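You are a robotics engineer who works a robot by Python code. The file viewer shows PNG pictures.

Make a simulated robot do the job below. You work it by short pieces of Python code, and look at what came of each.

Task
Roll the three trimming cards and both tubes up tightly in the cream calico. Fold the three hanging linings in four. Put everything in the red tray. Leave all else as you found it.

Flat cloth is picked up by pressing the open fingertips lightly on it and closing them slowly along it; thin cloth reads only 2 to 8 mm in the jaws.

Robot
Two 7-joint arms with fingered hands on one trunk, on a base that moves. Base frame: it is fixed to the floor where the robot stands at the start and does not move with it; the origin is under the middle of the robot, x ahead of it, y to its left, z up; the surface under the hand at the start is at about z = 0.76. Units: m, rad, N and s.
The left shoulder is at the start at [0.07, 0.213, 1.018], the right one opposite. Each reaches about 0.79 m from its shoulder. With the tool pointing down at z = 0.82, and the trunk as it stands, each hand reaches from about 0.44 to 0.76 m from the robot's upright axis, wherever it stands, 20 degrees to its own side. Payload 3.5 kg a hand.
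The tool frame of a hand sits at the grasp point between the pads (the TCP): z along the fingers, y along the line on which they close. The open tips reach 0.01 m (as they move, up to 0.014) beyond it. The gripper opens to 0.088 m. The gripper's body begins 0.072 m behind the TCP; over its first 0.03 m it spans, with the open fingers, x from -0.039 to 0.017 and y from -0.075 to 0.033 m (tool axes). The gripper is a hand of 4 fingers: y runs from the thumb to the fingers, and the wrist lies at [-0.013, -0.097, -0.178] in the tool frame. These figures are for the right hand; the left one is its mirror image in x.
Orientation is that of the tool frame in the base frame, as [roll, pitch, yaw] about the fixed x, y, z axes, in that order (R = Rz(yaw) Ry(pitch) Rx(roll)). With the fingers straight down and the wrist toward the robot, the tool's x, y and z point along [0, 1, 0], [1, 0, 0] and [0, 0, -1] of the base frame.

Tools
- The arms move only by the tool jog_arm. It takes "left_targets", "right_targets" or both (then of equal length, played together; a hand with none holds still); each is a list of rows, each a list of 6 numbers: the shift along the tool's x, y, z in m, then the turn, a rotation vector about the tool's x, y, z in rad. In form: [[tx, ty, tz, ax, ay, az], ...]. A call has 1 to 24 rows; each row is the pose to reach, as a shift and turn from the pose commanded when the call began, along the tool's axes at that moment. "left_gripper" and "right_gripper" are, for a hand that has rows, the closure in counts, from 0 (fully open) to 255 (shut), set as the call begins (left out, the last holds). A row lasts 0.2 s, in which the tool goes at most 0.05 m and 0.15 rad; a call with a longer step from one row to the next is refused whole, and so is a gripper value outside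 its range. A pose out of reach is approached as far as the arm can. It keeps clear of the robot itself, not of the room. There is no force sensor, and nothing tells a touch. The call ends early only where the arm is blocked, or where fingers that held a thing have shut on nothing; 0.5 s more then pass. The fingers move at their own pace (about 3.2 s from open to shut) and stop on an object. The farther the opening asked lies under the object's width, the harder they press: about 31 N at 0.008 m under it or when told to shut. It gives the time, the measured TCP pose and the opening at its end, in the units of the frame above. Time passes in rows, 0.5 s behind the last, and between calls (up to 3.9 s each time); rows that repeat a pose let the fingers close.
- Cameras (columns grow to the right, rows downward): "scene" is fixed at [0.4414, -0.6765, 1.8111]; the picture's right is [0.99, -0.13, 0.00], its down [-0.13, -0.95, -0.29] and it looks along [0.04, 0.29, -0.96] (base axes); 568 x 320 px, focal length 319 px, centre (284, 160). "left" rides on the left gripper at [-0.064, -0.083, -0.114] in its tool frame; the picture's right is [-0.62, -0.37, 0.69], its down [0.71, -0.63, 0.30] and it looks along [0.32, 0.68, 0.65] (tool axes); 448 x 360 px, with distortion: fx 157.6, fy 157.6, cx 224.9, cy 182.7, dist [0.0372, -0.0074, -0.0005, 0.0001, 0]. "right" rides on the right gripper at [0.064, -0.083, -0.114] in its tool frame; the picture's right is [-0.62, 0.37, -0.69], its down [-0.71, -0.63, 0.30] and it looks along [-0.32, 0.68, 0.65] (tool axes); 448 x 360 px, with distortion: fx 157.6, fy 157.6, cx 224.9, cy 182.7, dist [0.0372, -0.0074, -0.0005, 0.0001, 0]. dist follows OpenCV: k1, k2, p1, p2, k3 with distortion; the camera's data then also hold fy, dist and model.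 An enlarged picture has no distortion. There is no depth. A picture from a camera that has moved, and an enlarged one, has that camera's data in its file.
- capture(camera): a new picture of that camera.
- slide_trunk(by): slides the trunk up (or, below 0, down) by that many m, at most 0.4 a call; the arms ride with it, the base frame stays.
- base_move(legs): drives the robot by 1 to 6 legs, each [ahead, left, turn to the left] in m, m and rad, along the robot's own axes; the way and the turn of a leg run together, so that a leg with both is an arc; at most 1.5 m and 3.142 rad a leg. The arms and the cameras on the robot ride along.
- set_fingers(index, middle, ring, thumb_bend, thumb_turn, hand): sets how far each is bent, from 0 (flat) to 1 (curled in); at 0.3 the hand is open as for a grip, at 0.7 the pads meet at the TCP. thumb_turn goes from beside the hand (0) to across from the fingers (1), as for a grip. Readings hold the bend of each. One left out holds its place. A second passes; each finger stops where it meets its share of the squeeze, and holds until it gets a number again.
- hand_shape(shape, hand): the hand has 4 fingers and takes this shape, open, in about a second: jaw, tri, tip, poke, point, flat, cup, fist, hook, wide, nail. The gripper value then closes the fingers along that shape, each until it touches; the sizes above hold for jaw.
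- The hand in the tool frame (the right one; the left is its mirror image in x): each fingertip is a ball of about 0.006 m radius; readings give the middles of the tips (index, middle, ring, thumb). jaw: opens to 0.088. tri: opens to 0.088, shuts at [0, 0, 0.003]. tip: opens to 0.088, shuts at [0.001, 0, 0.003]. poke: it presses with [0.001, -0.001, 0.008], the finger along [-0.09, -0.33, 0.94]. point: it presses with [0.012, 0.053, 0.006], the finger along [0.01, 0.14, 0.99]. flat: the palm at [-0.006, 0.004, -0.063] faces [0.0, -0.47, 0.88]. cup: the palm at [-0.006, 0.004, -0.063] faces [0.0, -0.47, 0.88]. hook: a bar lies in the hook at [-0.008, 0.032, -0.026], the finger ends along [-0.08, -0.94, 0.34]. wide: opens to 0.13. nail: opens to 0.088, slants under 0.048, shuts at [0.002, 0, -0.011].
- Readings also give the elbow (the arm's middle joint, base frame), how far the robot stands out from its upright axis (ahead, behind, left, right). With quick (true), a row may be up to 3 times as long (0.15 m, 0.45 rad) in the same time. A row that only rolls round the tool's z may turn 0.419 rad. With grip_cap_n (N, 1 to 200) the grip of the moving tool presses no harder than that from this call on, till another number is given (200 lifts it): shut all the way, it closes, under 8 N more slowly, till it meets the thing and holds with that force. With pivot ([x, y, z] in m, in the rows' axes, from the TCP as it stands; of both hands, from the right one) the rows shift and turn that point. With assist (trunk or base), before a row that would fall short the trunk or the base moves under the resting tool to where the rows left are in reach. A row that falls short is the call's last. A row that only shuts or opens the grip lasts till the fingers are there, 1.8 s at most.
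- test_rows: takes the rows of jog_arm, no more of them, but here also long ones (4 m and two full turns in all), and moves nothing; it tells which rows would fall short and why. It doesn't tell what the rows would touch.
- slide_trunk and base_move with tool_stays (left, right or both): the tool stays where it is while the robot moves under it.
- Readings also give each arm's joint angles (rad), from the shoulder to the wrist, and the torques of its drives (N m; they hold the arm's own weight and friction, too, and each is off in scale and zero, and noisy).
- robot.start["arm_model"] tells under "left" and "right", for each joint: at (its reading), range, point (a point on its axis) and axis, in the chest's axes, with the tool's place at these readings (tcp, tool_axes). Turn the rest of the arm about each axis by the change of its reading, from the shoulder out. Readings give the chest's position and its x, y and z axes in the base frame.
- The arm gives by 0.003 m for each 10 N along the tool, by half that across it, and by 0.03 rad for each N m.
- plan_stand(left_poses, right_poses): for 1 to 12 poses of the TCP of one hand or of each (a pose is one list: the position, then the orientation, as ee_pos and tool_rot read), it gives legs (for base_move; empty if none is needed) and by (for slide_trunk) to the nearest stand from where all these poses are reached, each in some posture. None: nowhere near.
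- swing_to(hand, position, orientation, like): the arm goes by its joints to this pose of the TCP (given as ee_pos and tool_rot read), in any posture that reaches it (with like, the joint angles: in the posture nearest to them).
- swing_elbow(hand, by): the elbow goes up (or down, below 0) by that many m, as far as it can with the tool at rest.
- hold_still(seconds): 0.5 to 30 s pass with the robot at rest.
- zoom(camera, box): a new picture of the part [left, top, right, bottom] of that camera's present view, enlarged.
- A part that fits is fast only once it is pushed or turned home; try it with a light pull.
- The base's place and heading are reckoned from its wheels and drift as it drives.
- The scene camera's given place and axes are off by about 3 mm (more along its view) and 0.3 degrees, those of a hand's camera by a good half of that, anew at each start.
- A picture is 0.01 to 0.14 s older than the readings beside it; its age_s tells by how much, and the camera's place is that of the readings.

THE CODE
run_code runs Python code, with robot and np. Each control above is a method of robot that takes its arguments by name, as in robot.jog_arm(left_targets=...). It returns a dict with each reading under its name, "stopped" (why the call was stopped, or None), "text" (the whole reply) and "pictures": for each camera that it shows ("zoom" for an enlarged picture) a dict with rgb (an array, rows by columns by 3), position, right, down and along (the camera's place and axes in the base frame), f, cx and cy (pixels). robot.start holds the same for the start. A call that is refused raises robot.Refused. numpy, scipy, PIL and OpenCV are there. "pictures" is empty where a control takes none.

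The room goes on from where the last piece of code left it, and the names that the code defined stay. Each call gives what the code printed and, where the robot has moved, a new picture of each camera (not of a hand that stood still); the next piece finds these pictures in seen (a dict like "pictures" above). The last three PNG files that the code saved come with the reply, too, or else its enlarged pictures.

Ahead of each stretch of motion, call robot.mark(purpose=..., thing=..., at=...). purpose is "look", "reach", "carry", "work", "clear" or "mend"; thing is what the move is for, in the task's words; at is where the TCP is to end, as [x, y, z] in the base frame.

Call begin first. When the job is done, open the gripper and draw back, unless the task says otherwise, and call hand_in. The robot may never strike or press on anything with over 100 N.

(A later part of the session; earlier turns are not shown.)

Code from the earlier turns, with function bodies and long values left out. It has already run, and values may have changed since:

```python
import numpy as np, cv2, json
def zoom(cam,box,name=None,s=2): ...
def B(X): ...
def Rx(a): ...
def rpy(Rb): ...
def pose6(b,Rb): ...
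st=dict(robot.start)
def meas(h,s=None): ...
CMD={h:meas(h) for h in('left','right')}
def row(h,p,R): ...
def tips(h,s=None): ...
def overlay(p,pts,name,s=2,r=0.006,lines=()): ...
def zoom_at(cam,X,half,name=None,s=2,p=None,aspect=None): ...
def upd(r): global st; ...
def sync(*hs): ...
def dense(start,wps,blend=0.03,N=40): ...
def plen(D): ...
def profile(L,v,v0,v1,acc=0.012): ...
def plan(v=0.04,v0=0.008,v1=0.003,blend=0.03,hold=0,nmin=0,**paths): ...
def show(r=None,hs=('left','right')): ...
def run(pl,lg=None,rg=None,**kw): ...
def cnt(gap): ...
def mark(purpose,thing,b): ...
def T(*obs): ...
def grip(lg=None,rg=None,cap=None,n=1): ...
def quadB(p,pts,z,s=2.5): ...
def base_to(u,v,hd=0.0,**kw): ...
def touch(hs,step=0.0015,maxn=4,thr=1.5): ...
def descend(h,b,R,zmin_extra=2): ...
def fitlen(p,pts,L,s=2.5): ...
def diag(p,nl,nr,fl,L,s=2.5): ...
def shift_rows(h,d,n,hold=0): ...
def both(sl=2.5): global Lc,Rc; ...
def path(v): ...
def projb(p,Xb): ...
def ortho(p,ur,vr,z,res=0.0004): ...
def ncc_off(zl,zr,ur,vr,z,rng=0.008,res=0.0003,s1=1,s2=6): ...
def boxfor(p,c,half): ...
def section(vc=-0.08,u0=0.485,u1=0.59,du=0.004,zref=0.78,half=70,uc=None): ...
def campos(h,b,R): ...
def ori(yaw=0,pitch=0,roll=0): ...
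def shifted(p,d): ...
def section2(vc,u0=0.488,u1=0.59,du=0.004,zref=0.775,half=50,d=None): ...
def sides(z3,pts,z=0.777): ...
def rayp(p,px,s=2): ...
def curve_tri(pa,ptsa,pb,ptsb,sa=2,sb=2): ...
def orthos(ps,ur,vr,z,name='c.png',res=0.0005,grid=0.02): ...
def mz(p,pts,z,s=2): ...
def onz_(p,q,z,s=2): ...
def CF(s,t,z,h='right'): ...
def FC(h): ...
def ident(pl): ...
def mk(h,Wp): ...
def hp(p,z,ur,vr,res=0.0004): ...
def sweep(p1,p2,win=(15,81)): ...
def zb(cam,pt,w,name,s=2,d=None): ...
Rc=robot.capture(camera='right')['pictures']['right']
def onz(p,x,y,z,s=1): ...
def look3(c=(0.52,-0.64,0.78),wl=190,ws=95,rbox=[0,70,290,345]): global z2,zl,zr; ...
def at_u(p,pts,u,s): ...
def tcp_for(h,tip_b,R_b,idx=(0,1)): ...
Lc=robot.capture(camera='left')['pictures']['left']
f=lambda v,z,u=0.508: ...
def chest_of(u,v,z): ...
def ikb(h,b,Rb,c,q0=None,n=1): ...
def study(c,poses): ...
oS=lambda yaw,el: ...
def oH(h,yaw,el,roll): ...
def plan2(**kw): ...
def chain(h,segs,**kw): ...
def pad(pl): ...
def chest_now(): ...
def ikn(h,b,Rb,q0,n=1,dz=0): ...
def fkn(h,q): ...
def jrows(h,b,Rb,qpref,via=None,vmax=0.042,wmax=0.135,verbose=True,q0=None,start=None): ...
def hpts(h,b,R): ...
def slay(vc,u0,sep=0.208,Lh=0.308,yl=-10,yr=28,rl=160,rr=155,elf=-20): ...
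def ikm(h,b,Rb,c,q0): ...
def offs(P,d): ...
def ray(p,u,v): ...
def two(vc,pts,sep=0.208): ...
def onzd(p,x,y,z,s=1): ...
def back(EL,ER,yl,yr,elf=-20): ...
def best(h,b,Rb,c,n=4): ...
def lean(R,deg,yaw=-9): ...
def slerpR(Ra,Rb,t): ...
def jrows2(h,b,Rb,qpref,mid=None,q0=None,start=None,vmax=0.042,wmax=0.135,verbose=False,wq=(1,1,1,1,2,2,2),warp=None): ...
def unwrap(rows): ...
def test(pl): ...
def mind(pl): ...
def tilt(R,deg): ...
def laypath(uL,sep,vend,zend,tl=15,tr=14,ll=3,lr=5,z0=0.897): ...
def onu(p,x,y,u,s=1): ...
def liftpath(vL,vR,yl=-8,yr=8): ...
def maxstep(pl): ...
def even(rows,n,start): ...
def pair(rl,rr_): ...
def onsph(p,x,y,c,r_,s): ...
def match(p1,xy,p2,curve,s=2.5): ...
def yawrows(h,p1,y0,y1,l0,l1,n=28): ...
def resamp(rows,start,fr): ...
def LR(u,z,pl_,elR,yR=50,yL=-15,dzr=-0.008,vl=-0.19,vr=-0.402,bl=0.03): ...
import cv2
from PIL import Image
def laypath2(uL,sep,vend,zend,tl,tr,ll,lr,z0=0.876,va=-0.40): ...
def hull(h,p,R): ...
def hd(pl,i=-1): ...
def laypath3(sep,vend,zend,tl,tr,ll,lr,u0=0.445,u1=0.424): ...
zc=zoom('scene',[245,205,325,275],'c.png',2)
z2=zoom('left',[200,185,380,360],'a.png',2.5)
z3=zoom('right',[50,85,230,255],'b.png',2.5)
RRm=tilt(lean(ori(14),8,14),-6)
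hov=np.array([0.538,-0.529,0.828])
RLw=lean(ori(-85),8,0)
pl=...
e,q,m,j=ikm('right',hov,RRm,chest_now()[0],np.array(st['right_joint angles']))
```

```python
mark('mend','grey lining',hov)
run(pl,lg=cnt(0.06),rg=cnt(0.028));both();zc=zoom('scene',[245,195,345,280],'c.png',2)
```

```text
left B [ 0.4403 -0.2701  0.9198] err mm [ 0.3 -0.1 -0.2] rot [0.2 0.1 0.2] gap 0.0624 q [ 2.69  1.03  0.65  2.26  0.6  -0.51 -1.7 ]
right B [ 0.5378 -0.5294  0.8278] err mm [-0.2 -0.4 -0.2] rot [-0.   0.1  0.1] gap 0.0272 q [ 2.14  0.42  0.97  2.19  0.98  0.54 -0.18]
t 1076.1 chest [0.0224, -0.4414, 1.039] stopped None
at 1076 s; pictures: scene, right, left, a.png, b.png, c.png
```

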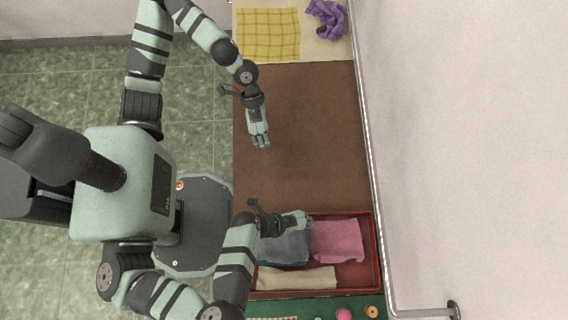

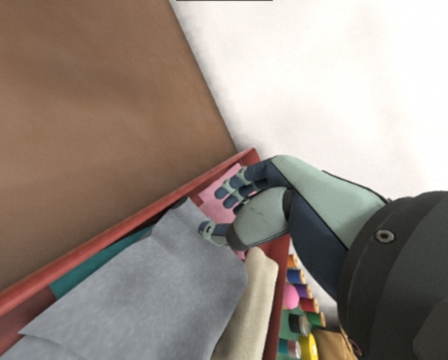

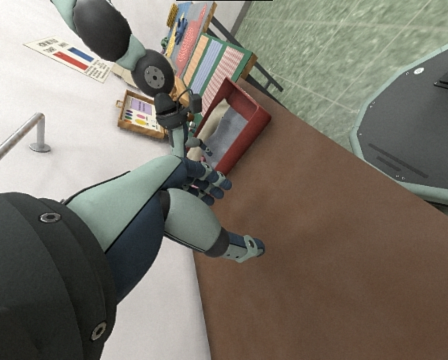

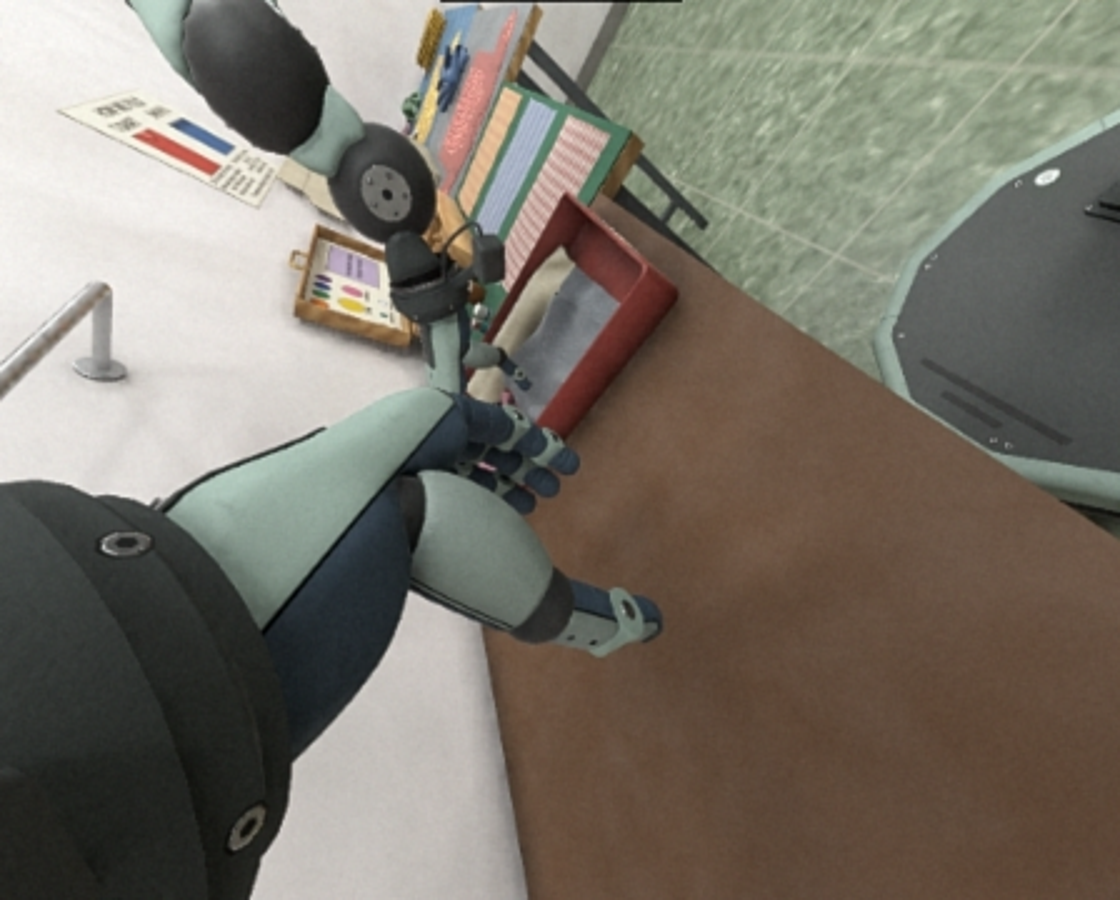

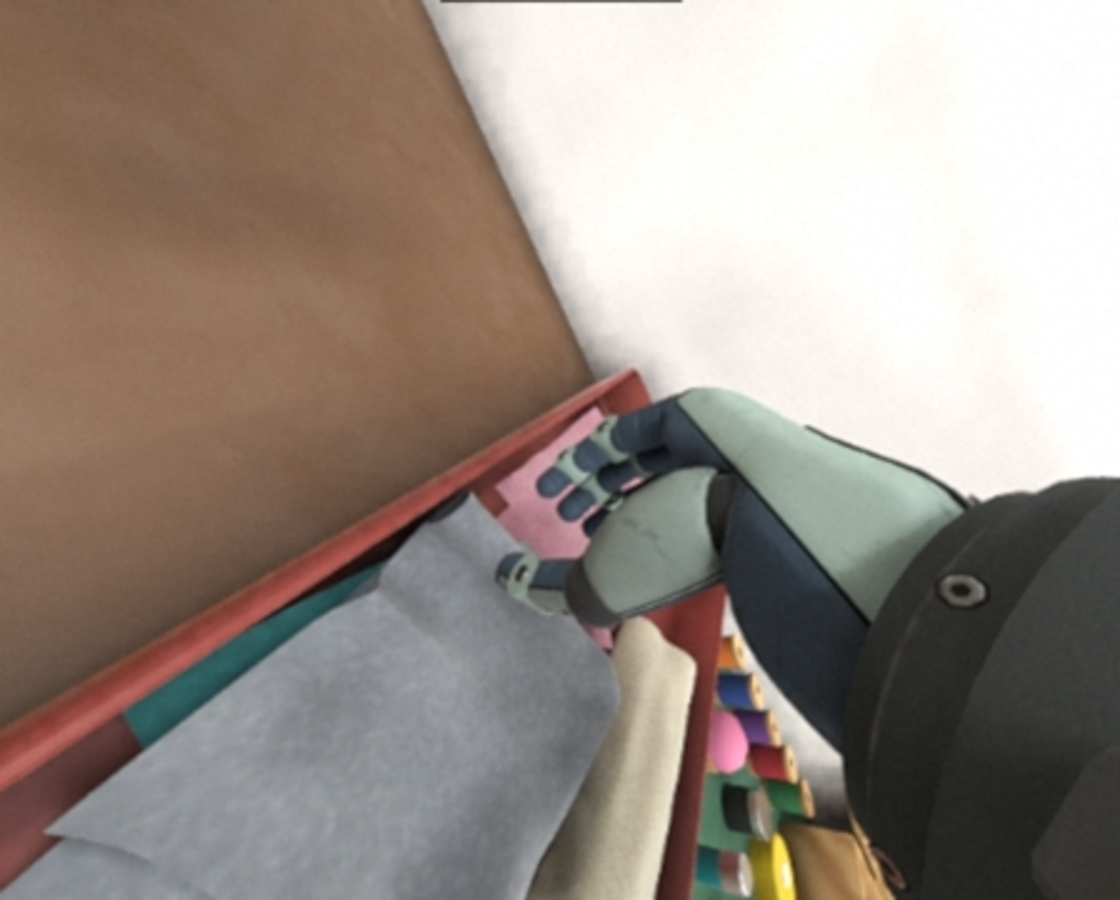

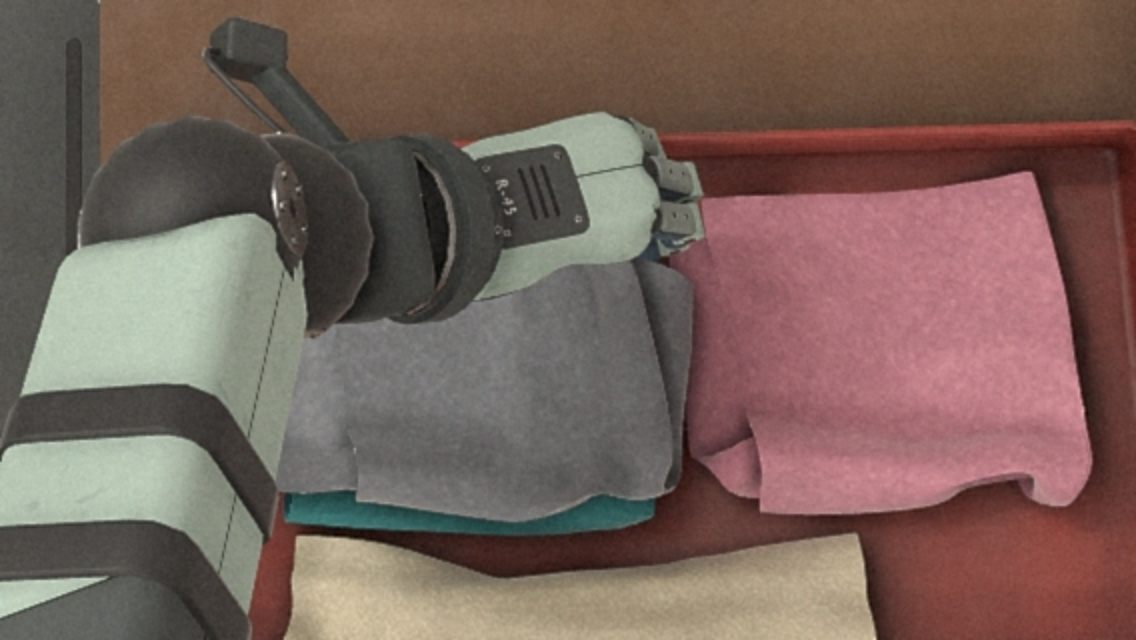

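```python
z3old=z3
z4=zoom('right',[135,165,255,275],None)
print(T((Rc,470,492,2.5),(z3old,930,412,2.5)),'near side',T((Rc,430,520,2.5),(z3old,868,405,2.5)))
print('rim',[onzd(Rc,*p,0.811,2.5) for p in [(400,522),(480,472),(400,508),(480,458)]])
print('tips',[B(t).round(4) for t in tips('right')])
g=cv2.resize(np.ascontiguousarray(z4['rgb']),None,fx=2.5,fy=2.5,interpolation=cv2.INTER_CUBIC)
for t in tips('right'):
    for z,col in ((0.795,(255,255,0)),(0.78,(255,0,0))):
        b=B(t);b[2]=z;a=np.array(projb(z4,b))*2.5;cv2.circle(g,(int(a[0]),int(a[1])),5,col,1)
Image.fromarray(g).save('a.png')
print(onz(zc,660,495,0.79,2),onz(zc,633,264,0.795,2),onz(zc,692,285,0.782,2),onz(zc,500,520,0.795,2),'roll',onz(zc,640,566,0.775,2),onz(zc,855,535,0.77,2))
```

```text
(array([ 0.5432, -0.5066,  0.796 ]), array([0.0018, 0.0018])) near side (array([ 0.5326, -0.5096,  0.7772]), array([0.0019, 0.0019]))
rim [array([ 0.5004, -0.4974,  0.811 ]), array([ 0.5418, -0.4994,  0.811 ]), array([ 0.503 , -0.4937,  0.811 ]), array([ 0.5457, -0.4947,  0.811 ])]
tips [array([ 0.5556, -0.5203,  0.8264]), array([ 0.5595, -0.5339,  0.8285]), array([ 0.5631, -0.5469,  0.8325]), array([ 0.5191, -0.535 ,  0.8232])]
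[ 0.568 -0.647  0.79 ] [ 0.563 -0.555  0.795] [ 0.588 -0.564  0.782] [ 0.503 -0.653  0.795] roll [ 0.559 -0.674  0.775] [ 0.648 -0.666  0.77 ]
at 1076 s; pictures: a.png
```

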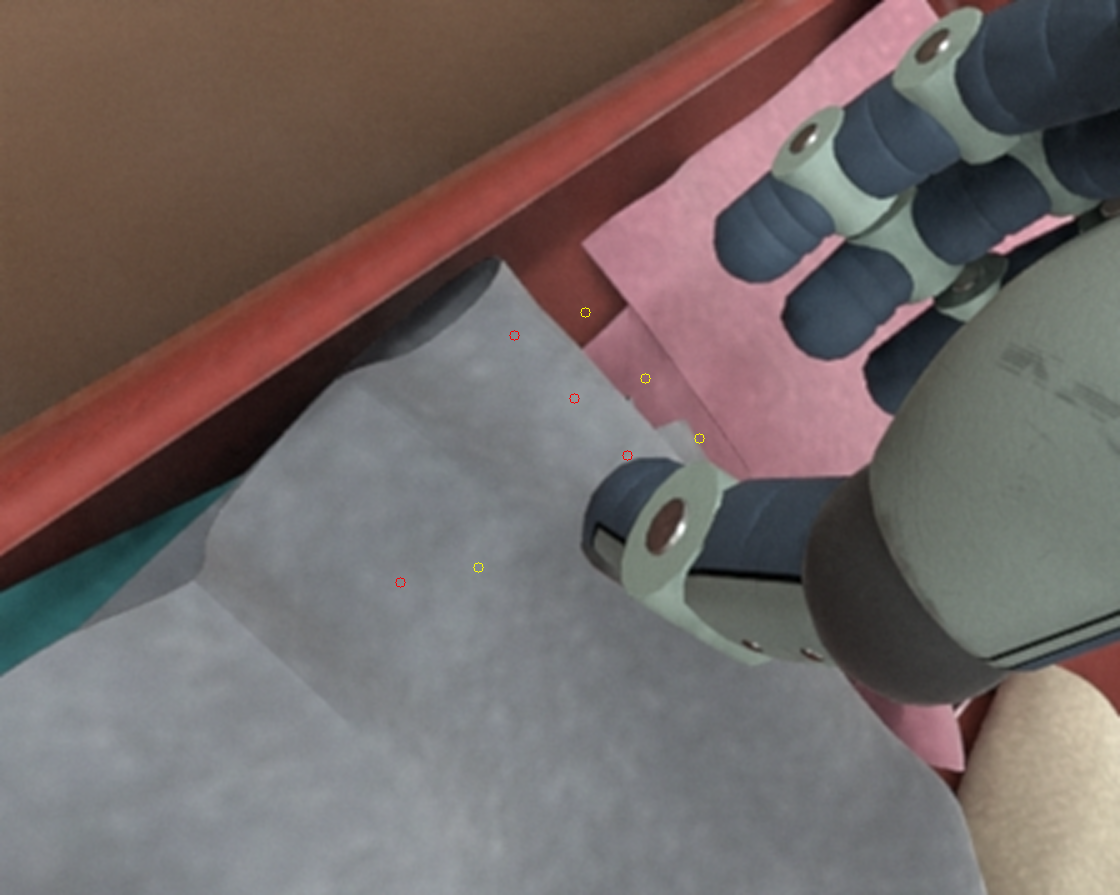

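```python
g0=np.array([0.541,-0.529,0.7875])
pl=plan(v=0.014,v1=0.003,right=[(g0+[0,0,0.02],RRm),(g0,RRm)]);run(pl)
grip(None,255,cap=7,n=2)
both();z4=zoom('right',[135,165,255,275],'a.png',2.5);zc=zoom('scene',[245,195,345,280],'c.png',2)
```

```text
right B [ 0.541  -0.5285  0.7871] err mm [ 0.   0.5 -0.4] rot [-0.   0.1 -0.1] gap 0.0272 q [ 2.04  0.39  0.92  2.15  0.91  0.64 -0.22]
t 1077.4 chest [0.0225, -0.4411, 1.039] stopped None
right B [ 0.5407 -0.5286  0.7871] err mm [-0.3  0.4 -0.4] rot [-0.2  0.1 -0.1] gap 0.0 q [ 2.04  0.39  0.92  2.15  0.91  0.64 -0.22]
t 1079.6 chest [0.0225, -0.4412, 1.039] stopped None
  tips [[0.0075, 0.0029, 0.0026], [-0.0106, 0.0009, 0.0045], [-0.023, -0.0023, -0.0003], [-0.0001, -0.0068, 0.003]] [0.7, 0.71, 0.72, 0.7, 1.0]
at 1080 s; pictures: scene, right, b.png, a.png, c.png
```

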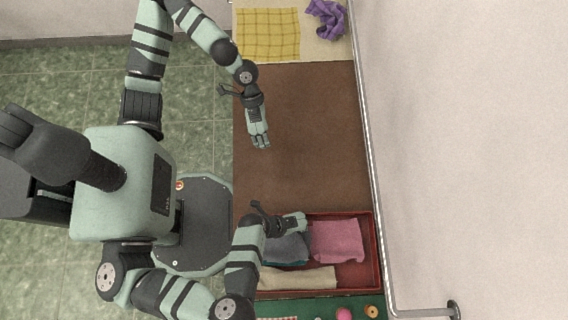

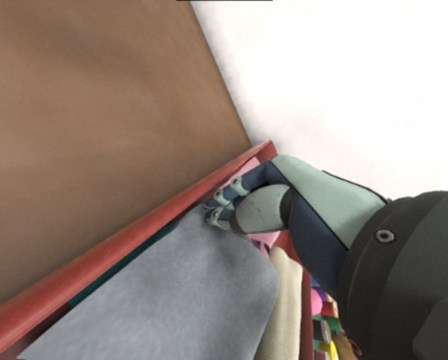

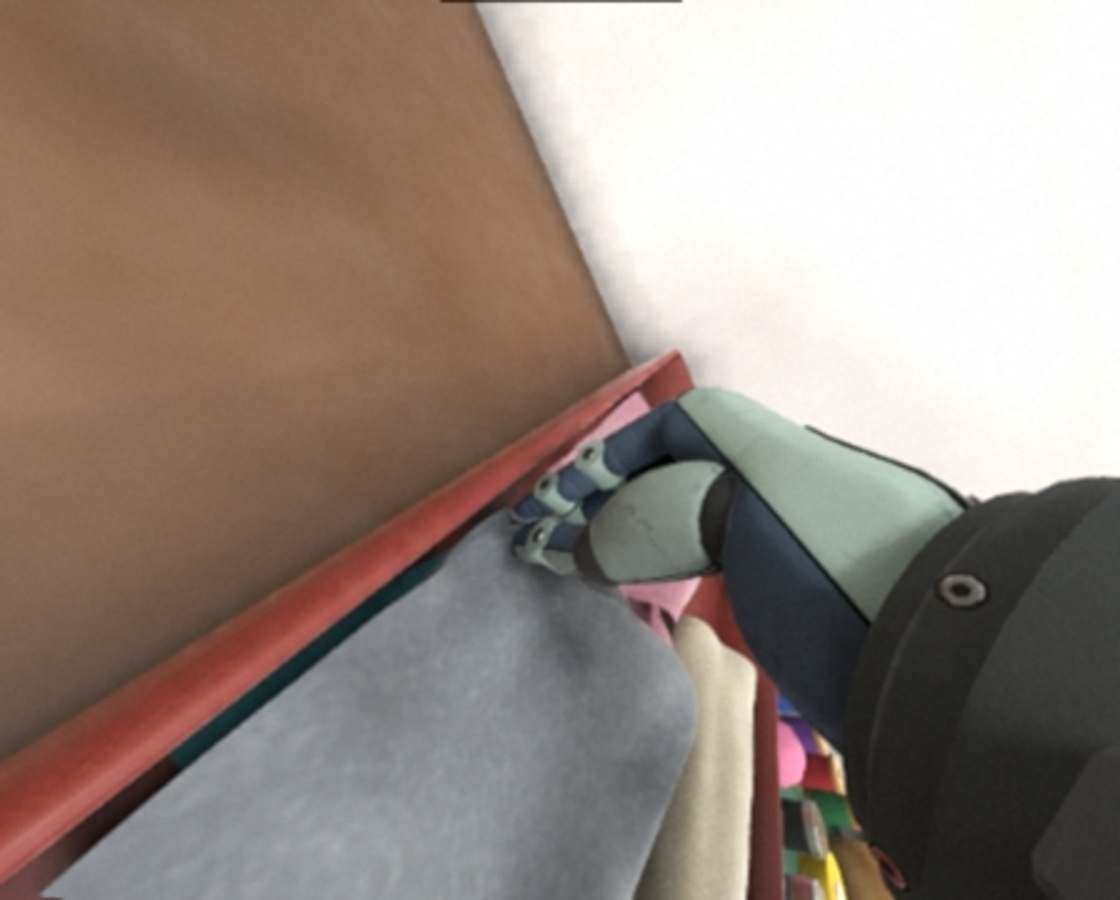

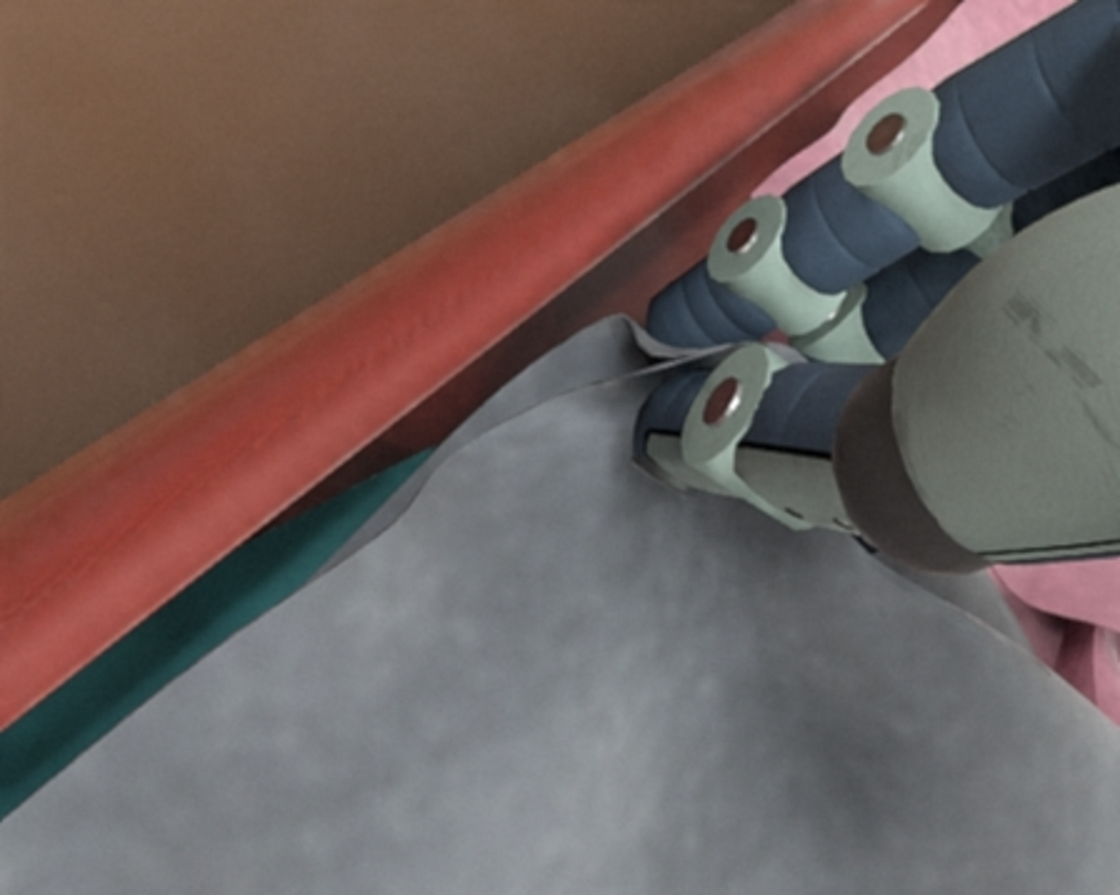

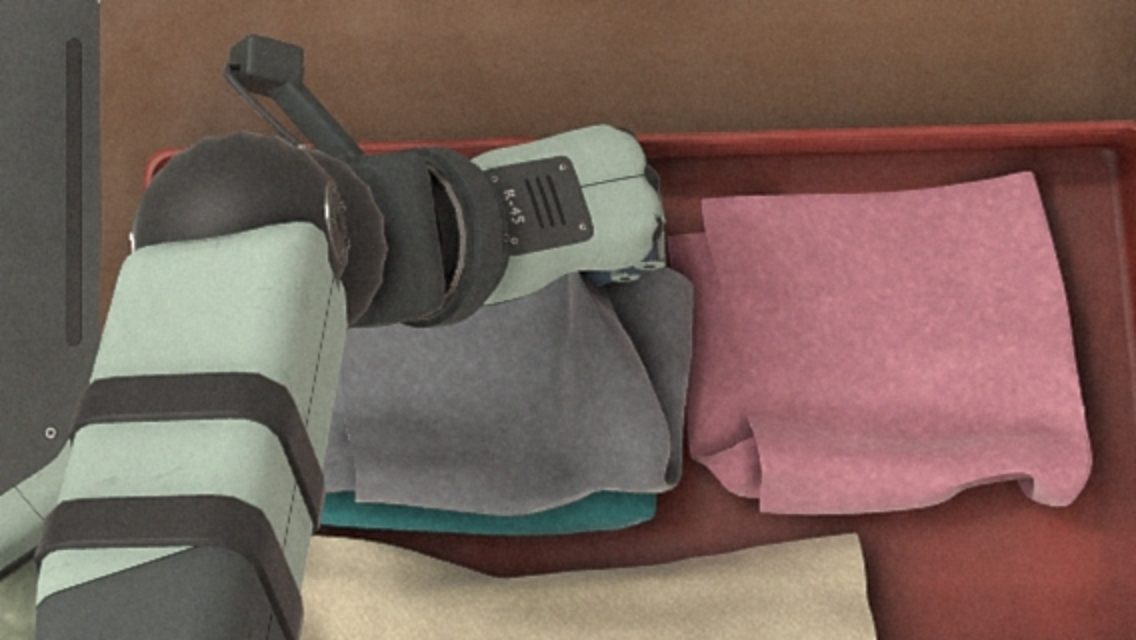

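```python
RRn=tilt(lean(ori(2),2,2),-6)
g1=np.array([0.571,-0.562,0.801])
pl=plan(v=0.010,v0=0.004,blend=0.01,right=[(g0+[0.008,-0.006,0.015],RRm),(g1,RRn)]);r=test(pl)
if 'every row' in r['text']:
    mark('mend','grey lining',g1)
    run(pl);both();zc=zoom('scene',[245,195,345,280],'c.png',2)
```

```text
9 rows: every row is in reach
right B [ 0.5709 -0.5628  0.8009] err mm [-0.1 -0.8 -0.1] rot [-0.2  0.1 -0.1] gap 0.0 q [ 2.08  0.37  0.92  2.    1.02  0.43 -0.1 ]
t 1081.9 chest [0.0226, -0.4413, 1.039] stopped None
at 1082 s; pictures: scene, right, a.png, b.png, c.png
```

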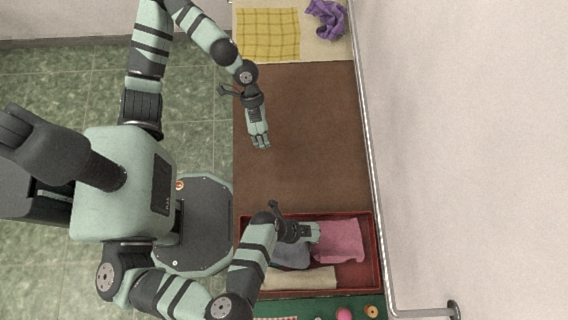

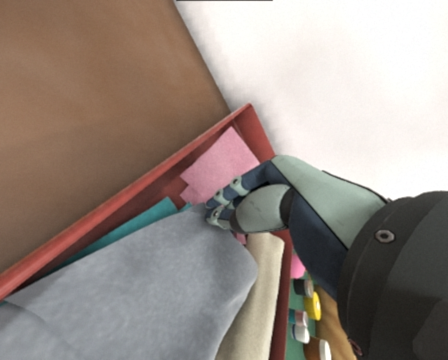

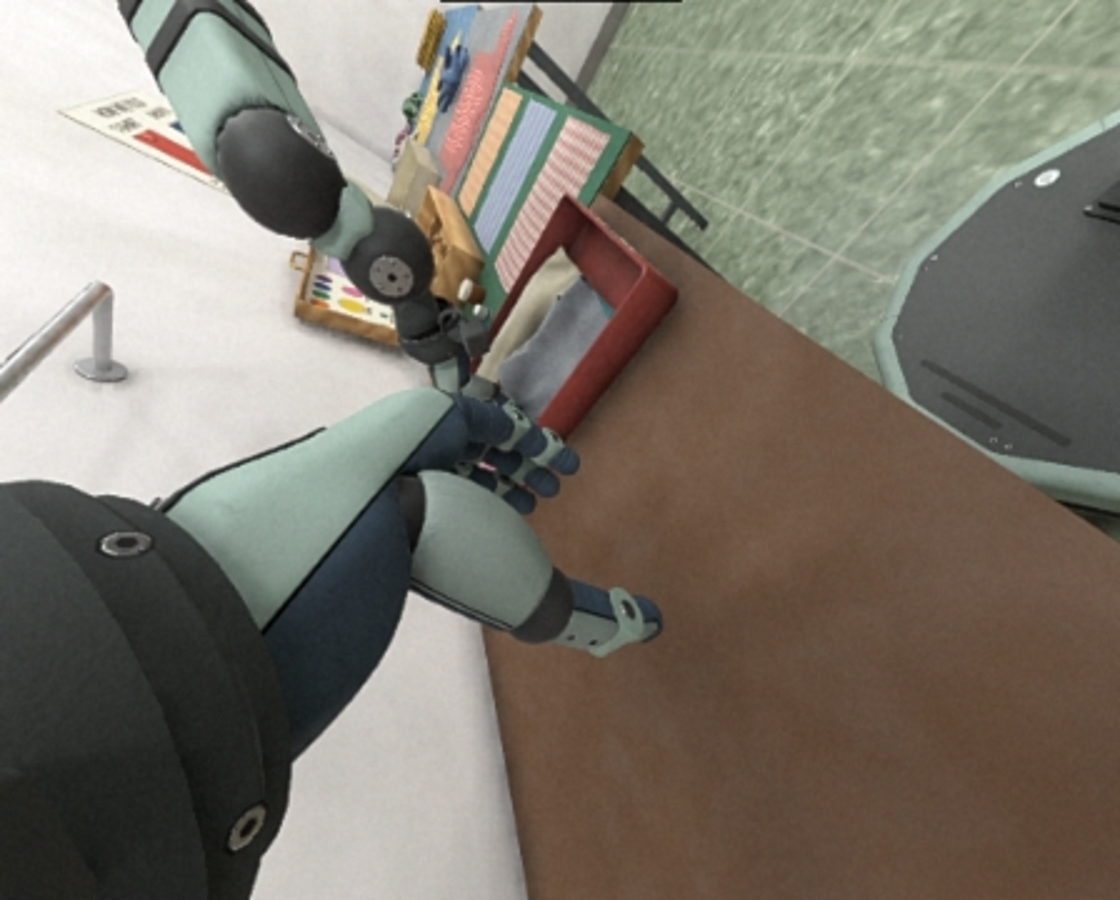

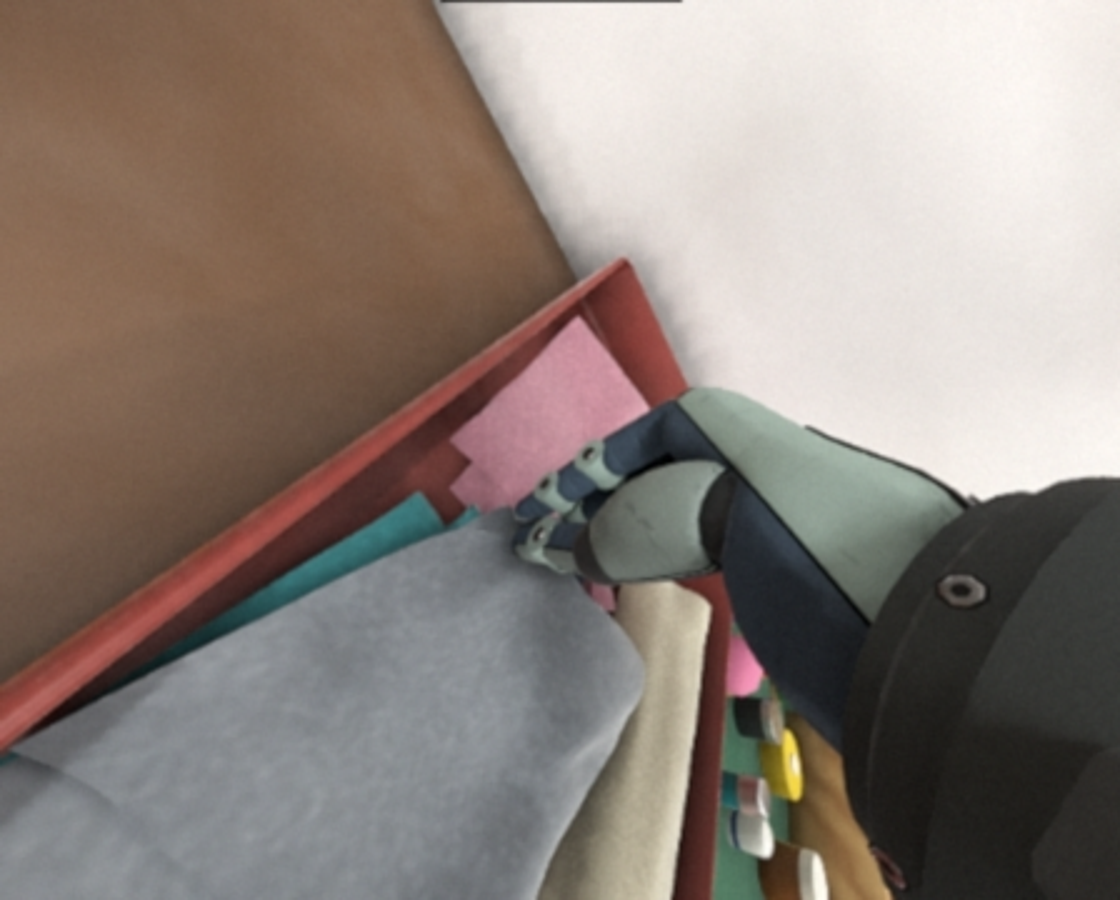

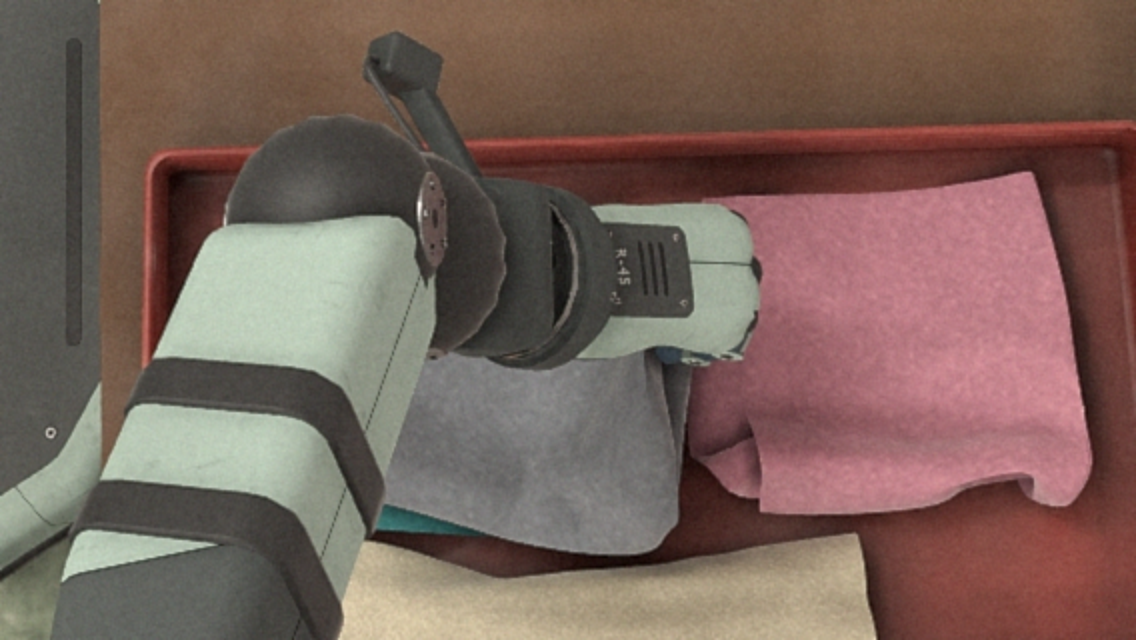

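```python
mark('clear','grey lining',(0.56,-0.565,0.88))
run({'right':shift_rows('right',np.array([0.002,-0.001,-0.004]),2,1)},rg=cnt(0.02))
pR=B(CMD['right'][0])
pl=plan(v=0.018,v0=0.005,right=[(pR+[0.005,0,0.022],RRn),(pR+[0.0,0.0,0.085],RRn)]);run(pl)
both();zc=zoom('scene',[245,195,345,280],'c.png',2)
```

```text
right B [ 0.573  -0.5633  0.797 ] err mm [ 0.  -0.3  0. ] rot [-0.2 -0.  -0.1] gap 0.0206 q [ 2.07  0.37  0.91  1.98  1.01  0.44 -0.11]
t 1082.9 chest [0.0225, -0.4412, 1.039] stopped None
right B [ 0.5726 -0.563   0.8823] err mm [-0.4 -0.   0.3] rot [-0.1 -0.   0.1] gap 0.0207 q [ 2.26  0.42  1.    2.    1.11  0.23 -0.13]
t 1084.6 chest [0.0223, -0.4413, 1.0388] stopped None
at 1085 s; pictures: scene, right, a.png, b.png, c.png
```

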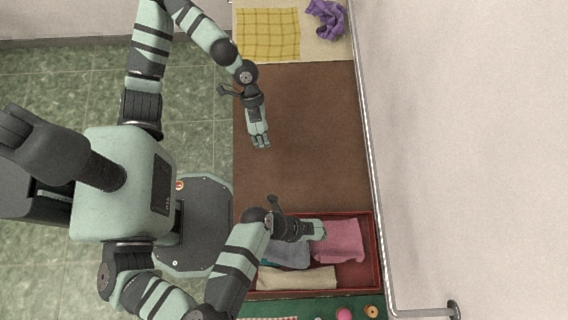

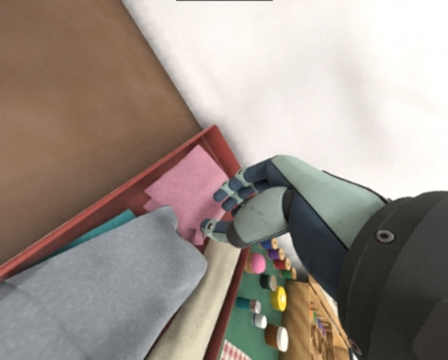

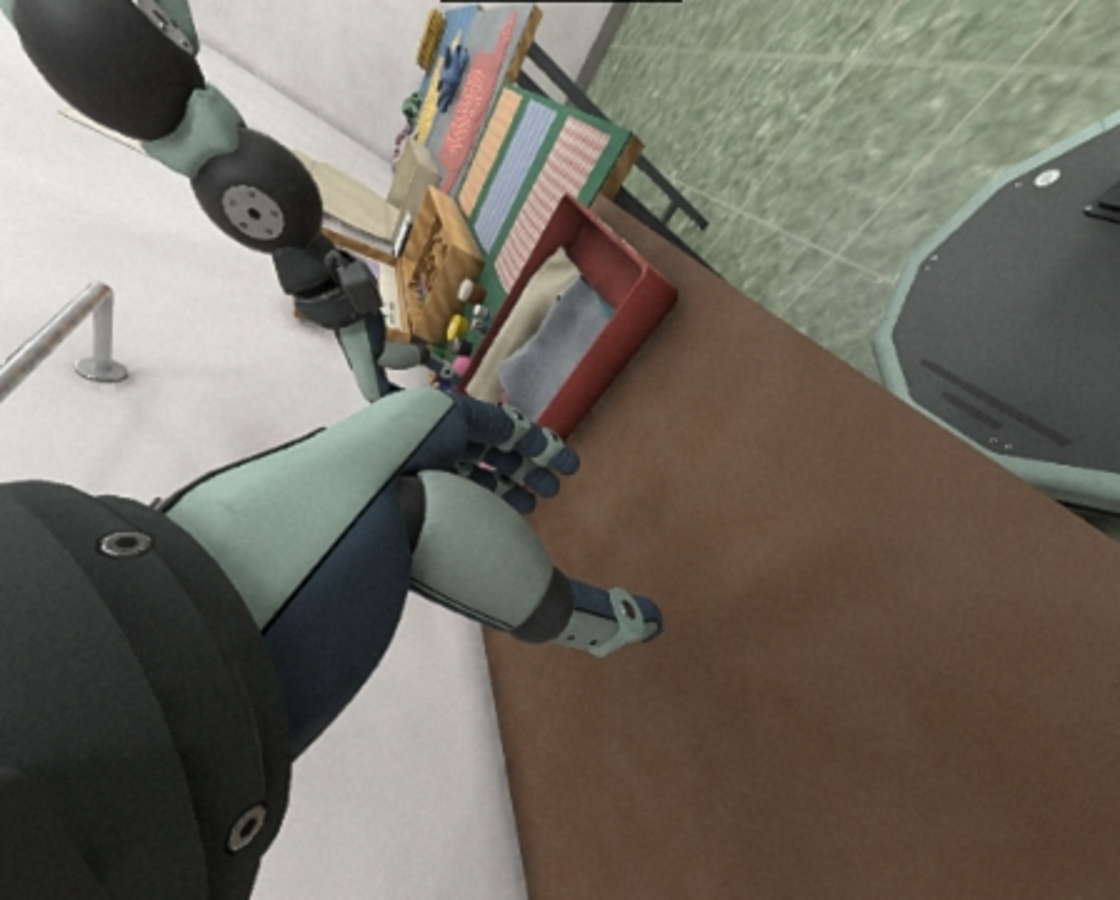

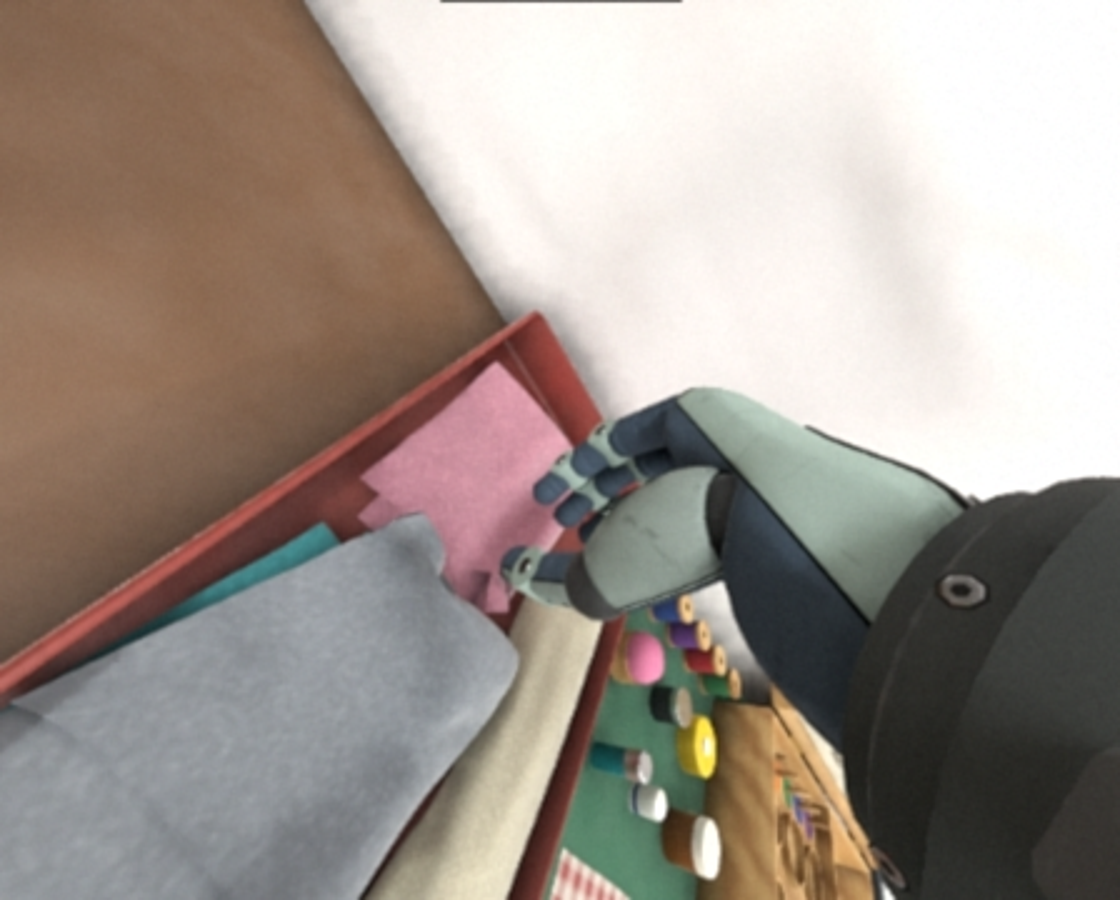

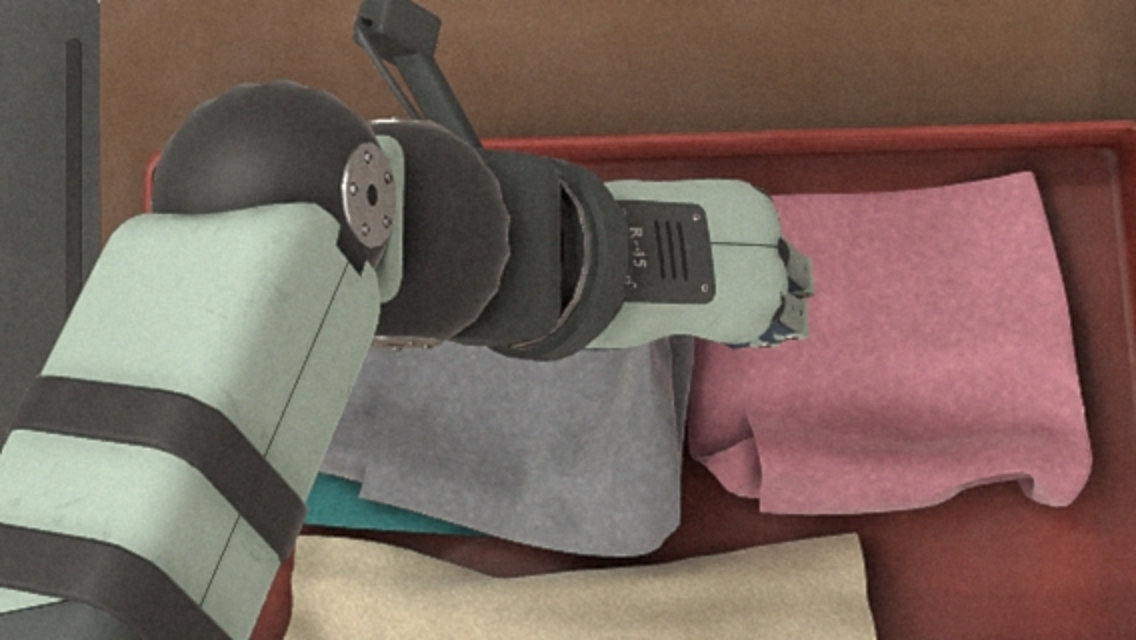

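```python
z4=zoom('right',[0,180,225,360],'a.png',2.5)
z5=zoom('right',[120,135,240,275],'b.png',2.5)
print('corner',onzd(Rc,422,514,0.795,2.5),onzd(Rc,422,514,0.788,2.5),'hem corner',onzd(Rc,10,705,0.772,2.5),'ridge far',onzd(Rc,518,660,0.795,2.5))
print(onz(zc,660,545,0.79,2),onz(zc,362,497,0.795,2),onz(zc,692,350,0.782,2))
```

```text
corner [ 0.5893 -0.5507  0.795 ] [ 0.5932 -0.5529  0.788 ] hem corner [ 0.4665 -0.5038  0.772 ] ridge far [ 0.5713 -0.6554  0.795 ]
[ 0.567 -0.666  0.79 ] [ 0.448 -0.642  0.795] [ 0.586 -0.59   0.782]
at 1085 s; pictures: a.png, b.png
```

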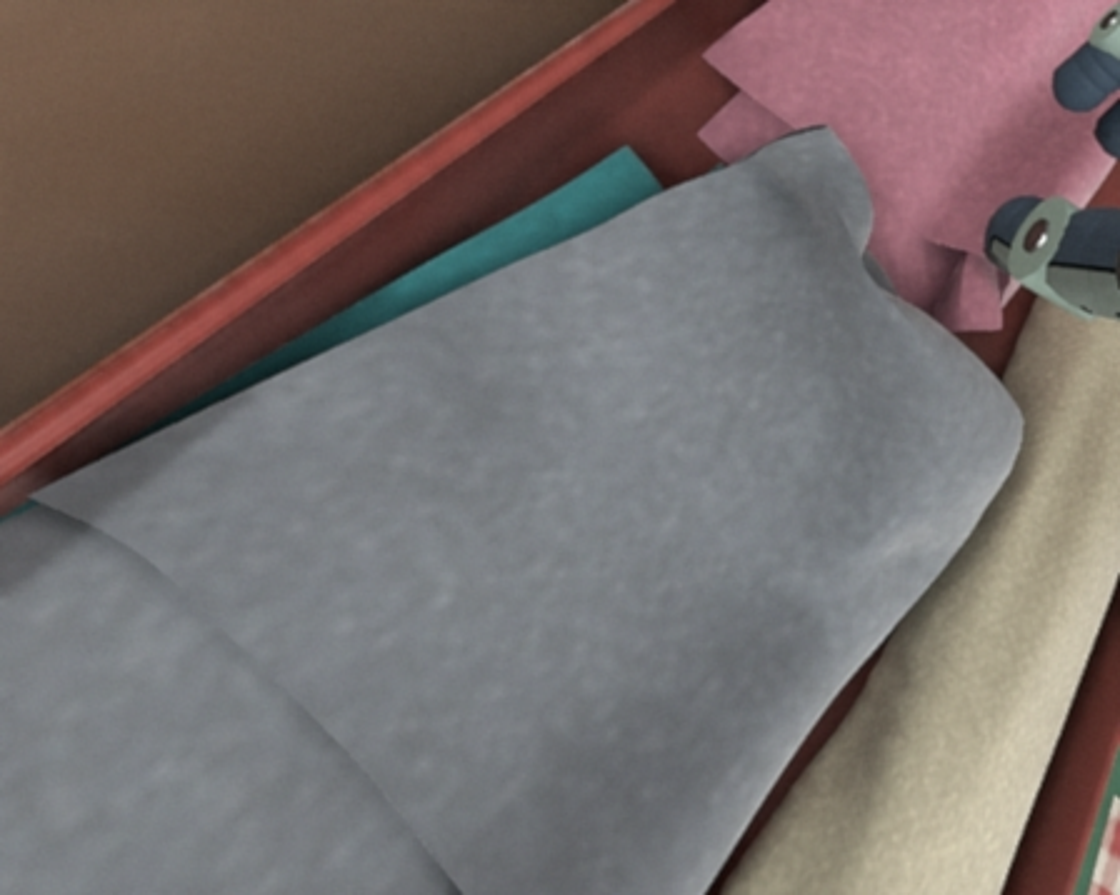

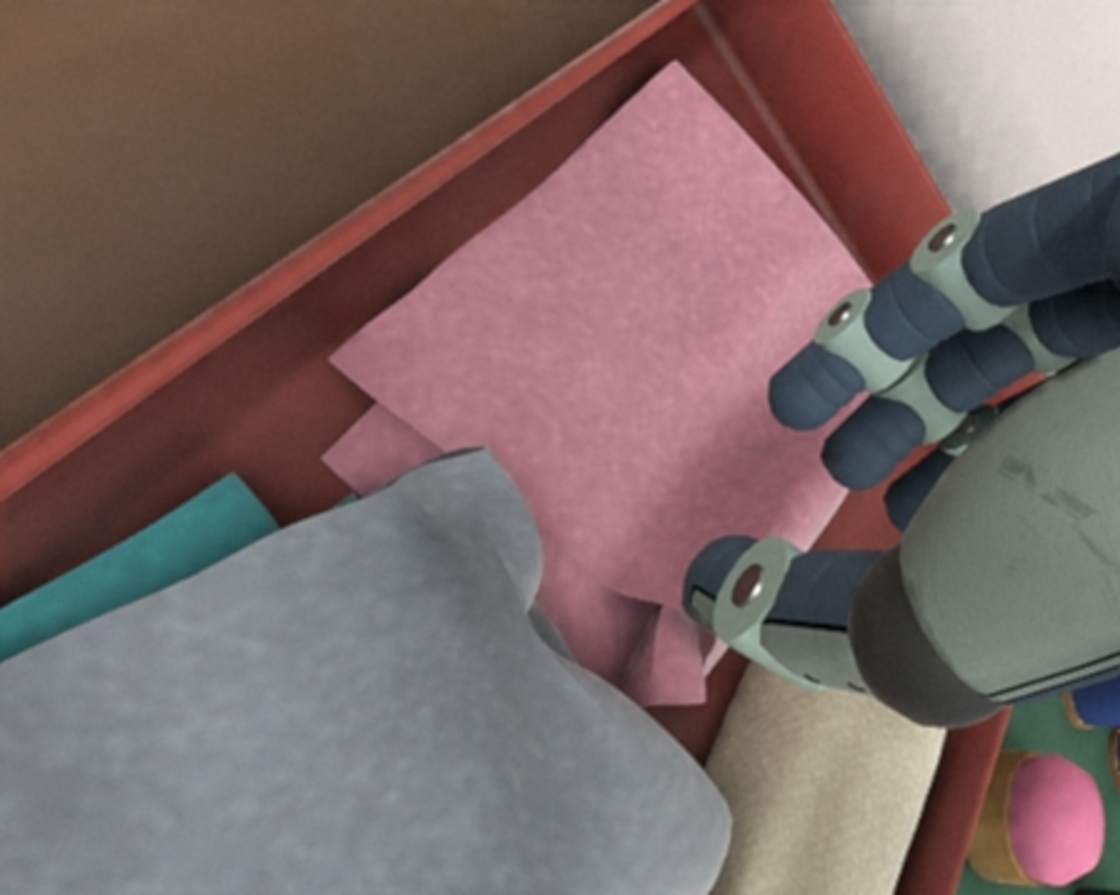

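```python
pl=plan(v=0.036,left=[((0.45,-0.09,0.94),lean(ori(-60),10,0))],right=[((0.55,-0.50,0.915),lean(ori(8),4,0)),((0.52,-0.33,0.93),lean(ori(20),8,0))]);r=test(pl);print([float(hd(pl,i)[0]) for i in range(len(pl['left']))])
if 'every row' in r['text']:
    mark('clear','grey lining',(0.52,-0.33,0.93))
    run(pl,lg=0,rg=0);both();zc=zoom('scene',[235,205,390,300],'c.png',2)
```

```text
10 rows: every row is in reach
[0.178, 0.18, 0.181, 0.174, 0.166, 0.16, 0.155, 0.153, 0.151, 0.15]
left B [ 0.4497 -0.09    0.9398] err mm [-0.3 -0.  -0.2] rot [ 0.   0.1 -0. ] gap 0.0828 q [ 2.68  1.6   1.02  2.01  1.35 -0.49 -2.03]
right B [ 0.5197 -0.33    0.9299] err mm [-0.3 -0.  -0.1] rot [ 0.1  0.3 -0.4] gap 0.0808 q [ 2.31 -0.09  1.27  1.79  1.08  0.14 -0.  ]
t 1087.2 chest [0.0221, -0.4397, 1.0397] stopped None
at 1088 s; pictures: scene, right, left, a.png, b.png, c.png
```

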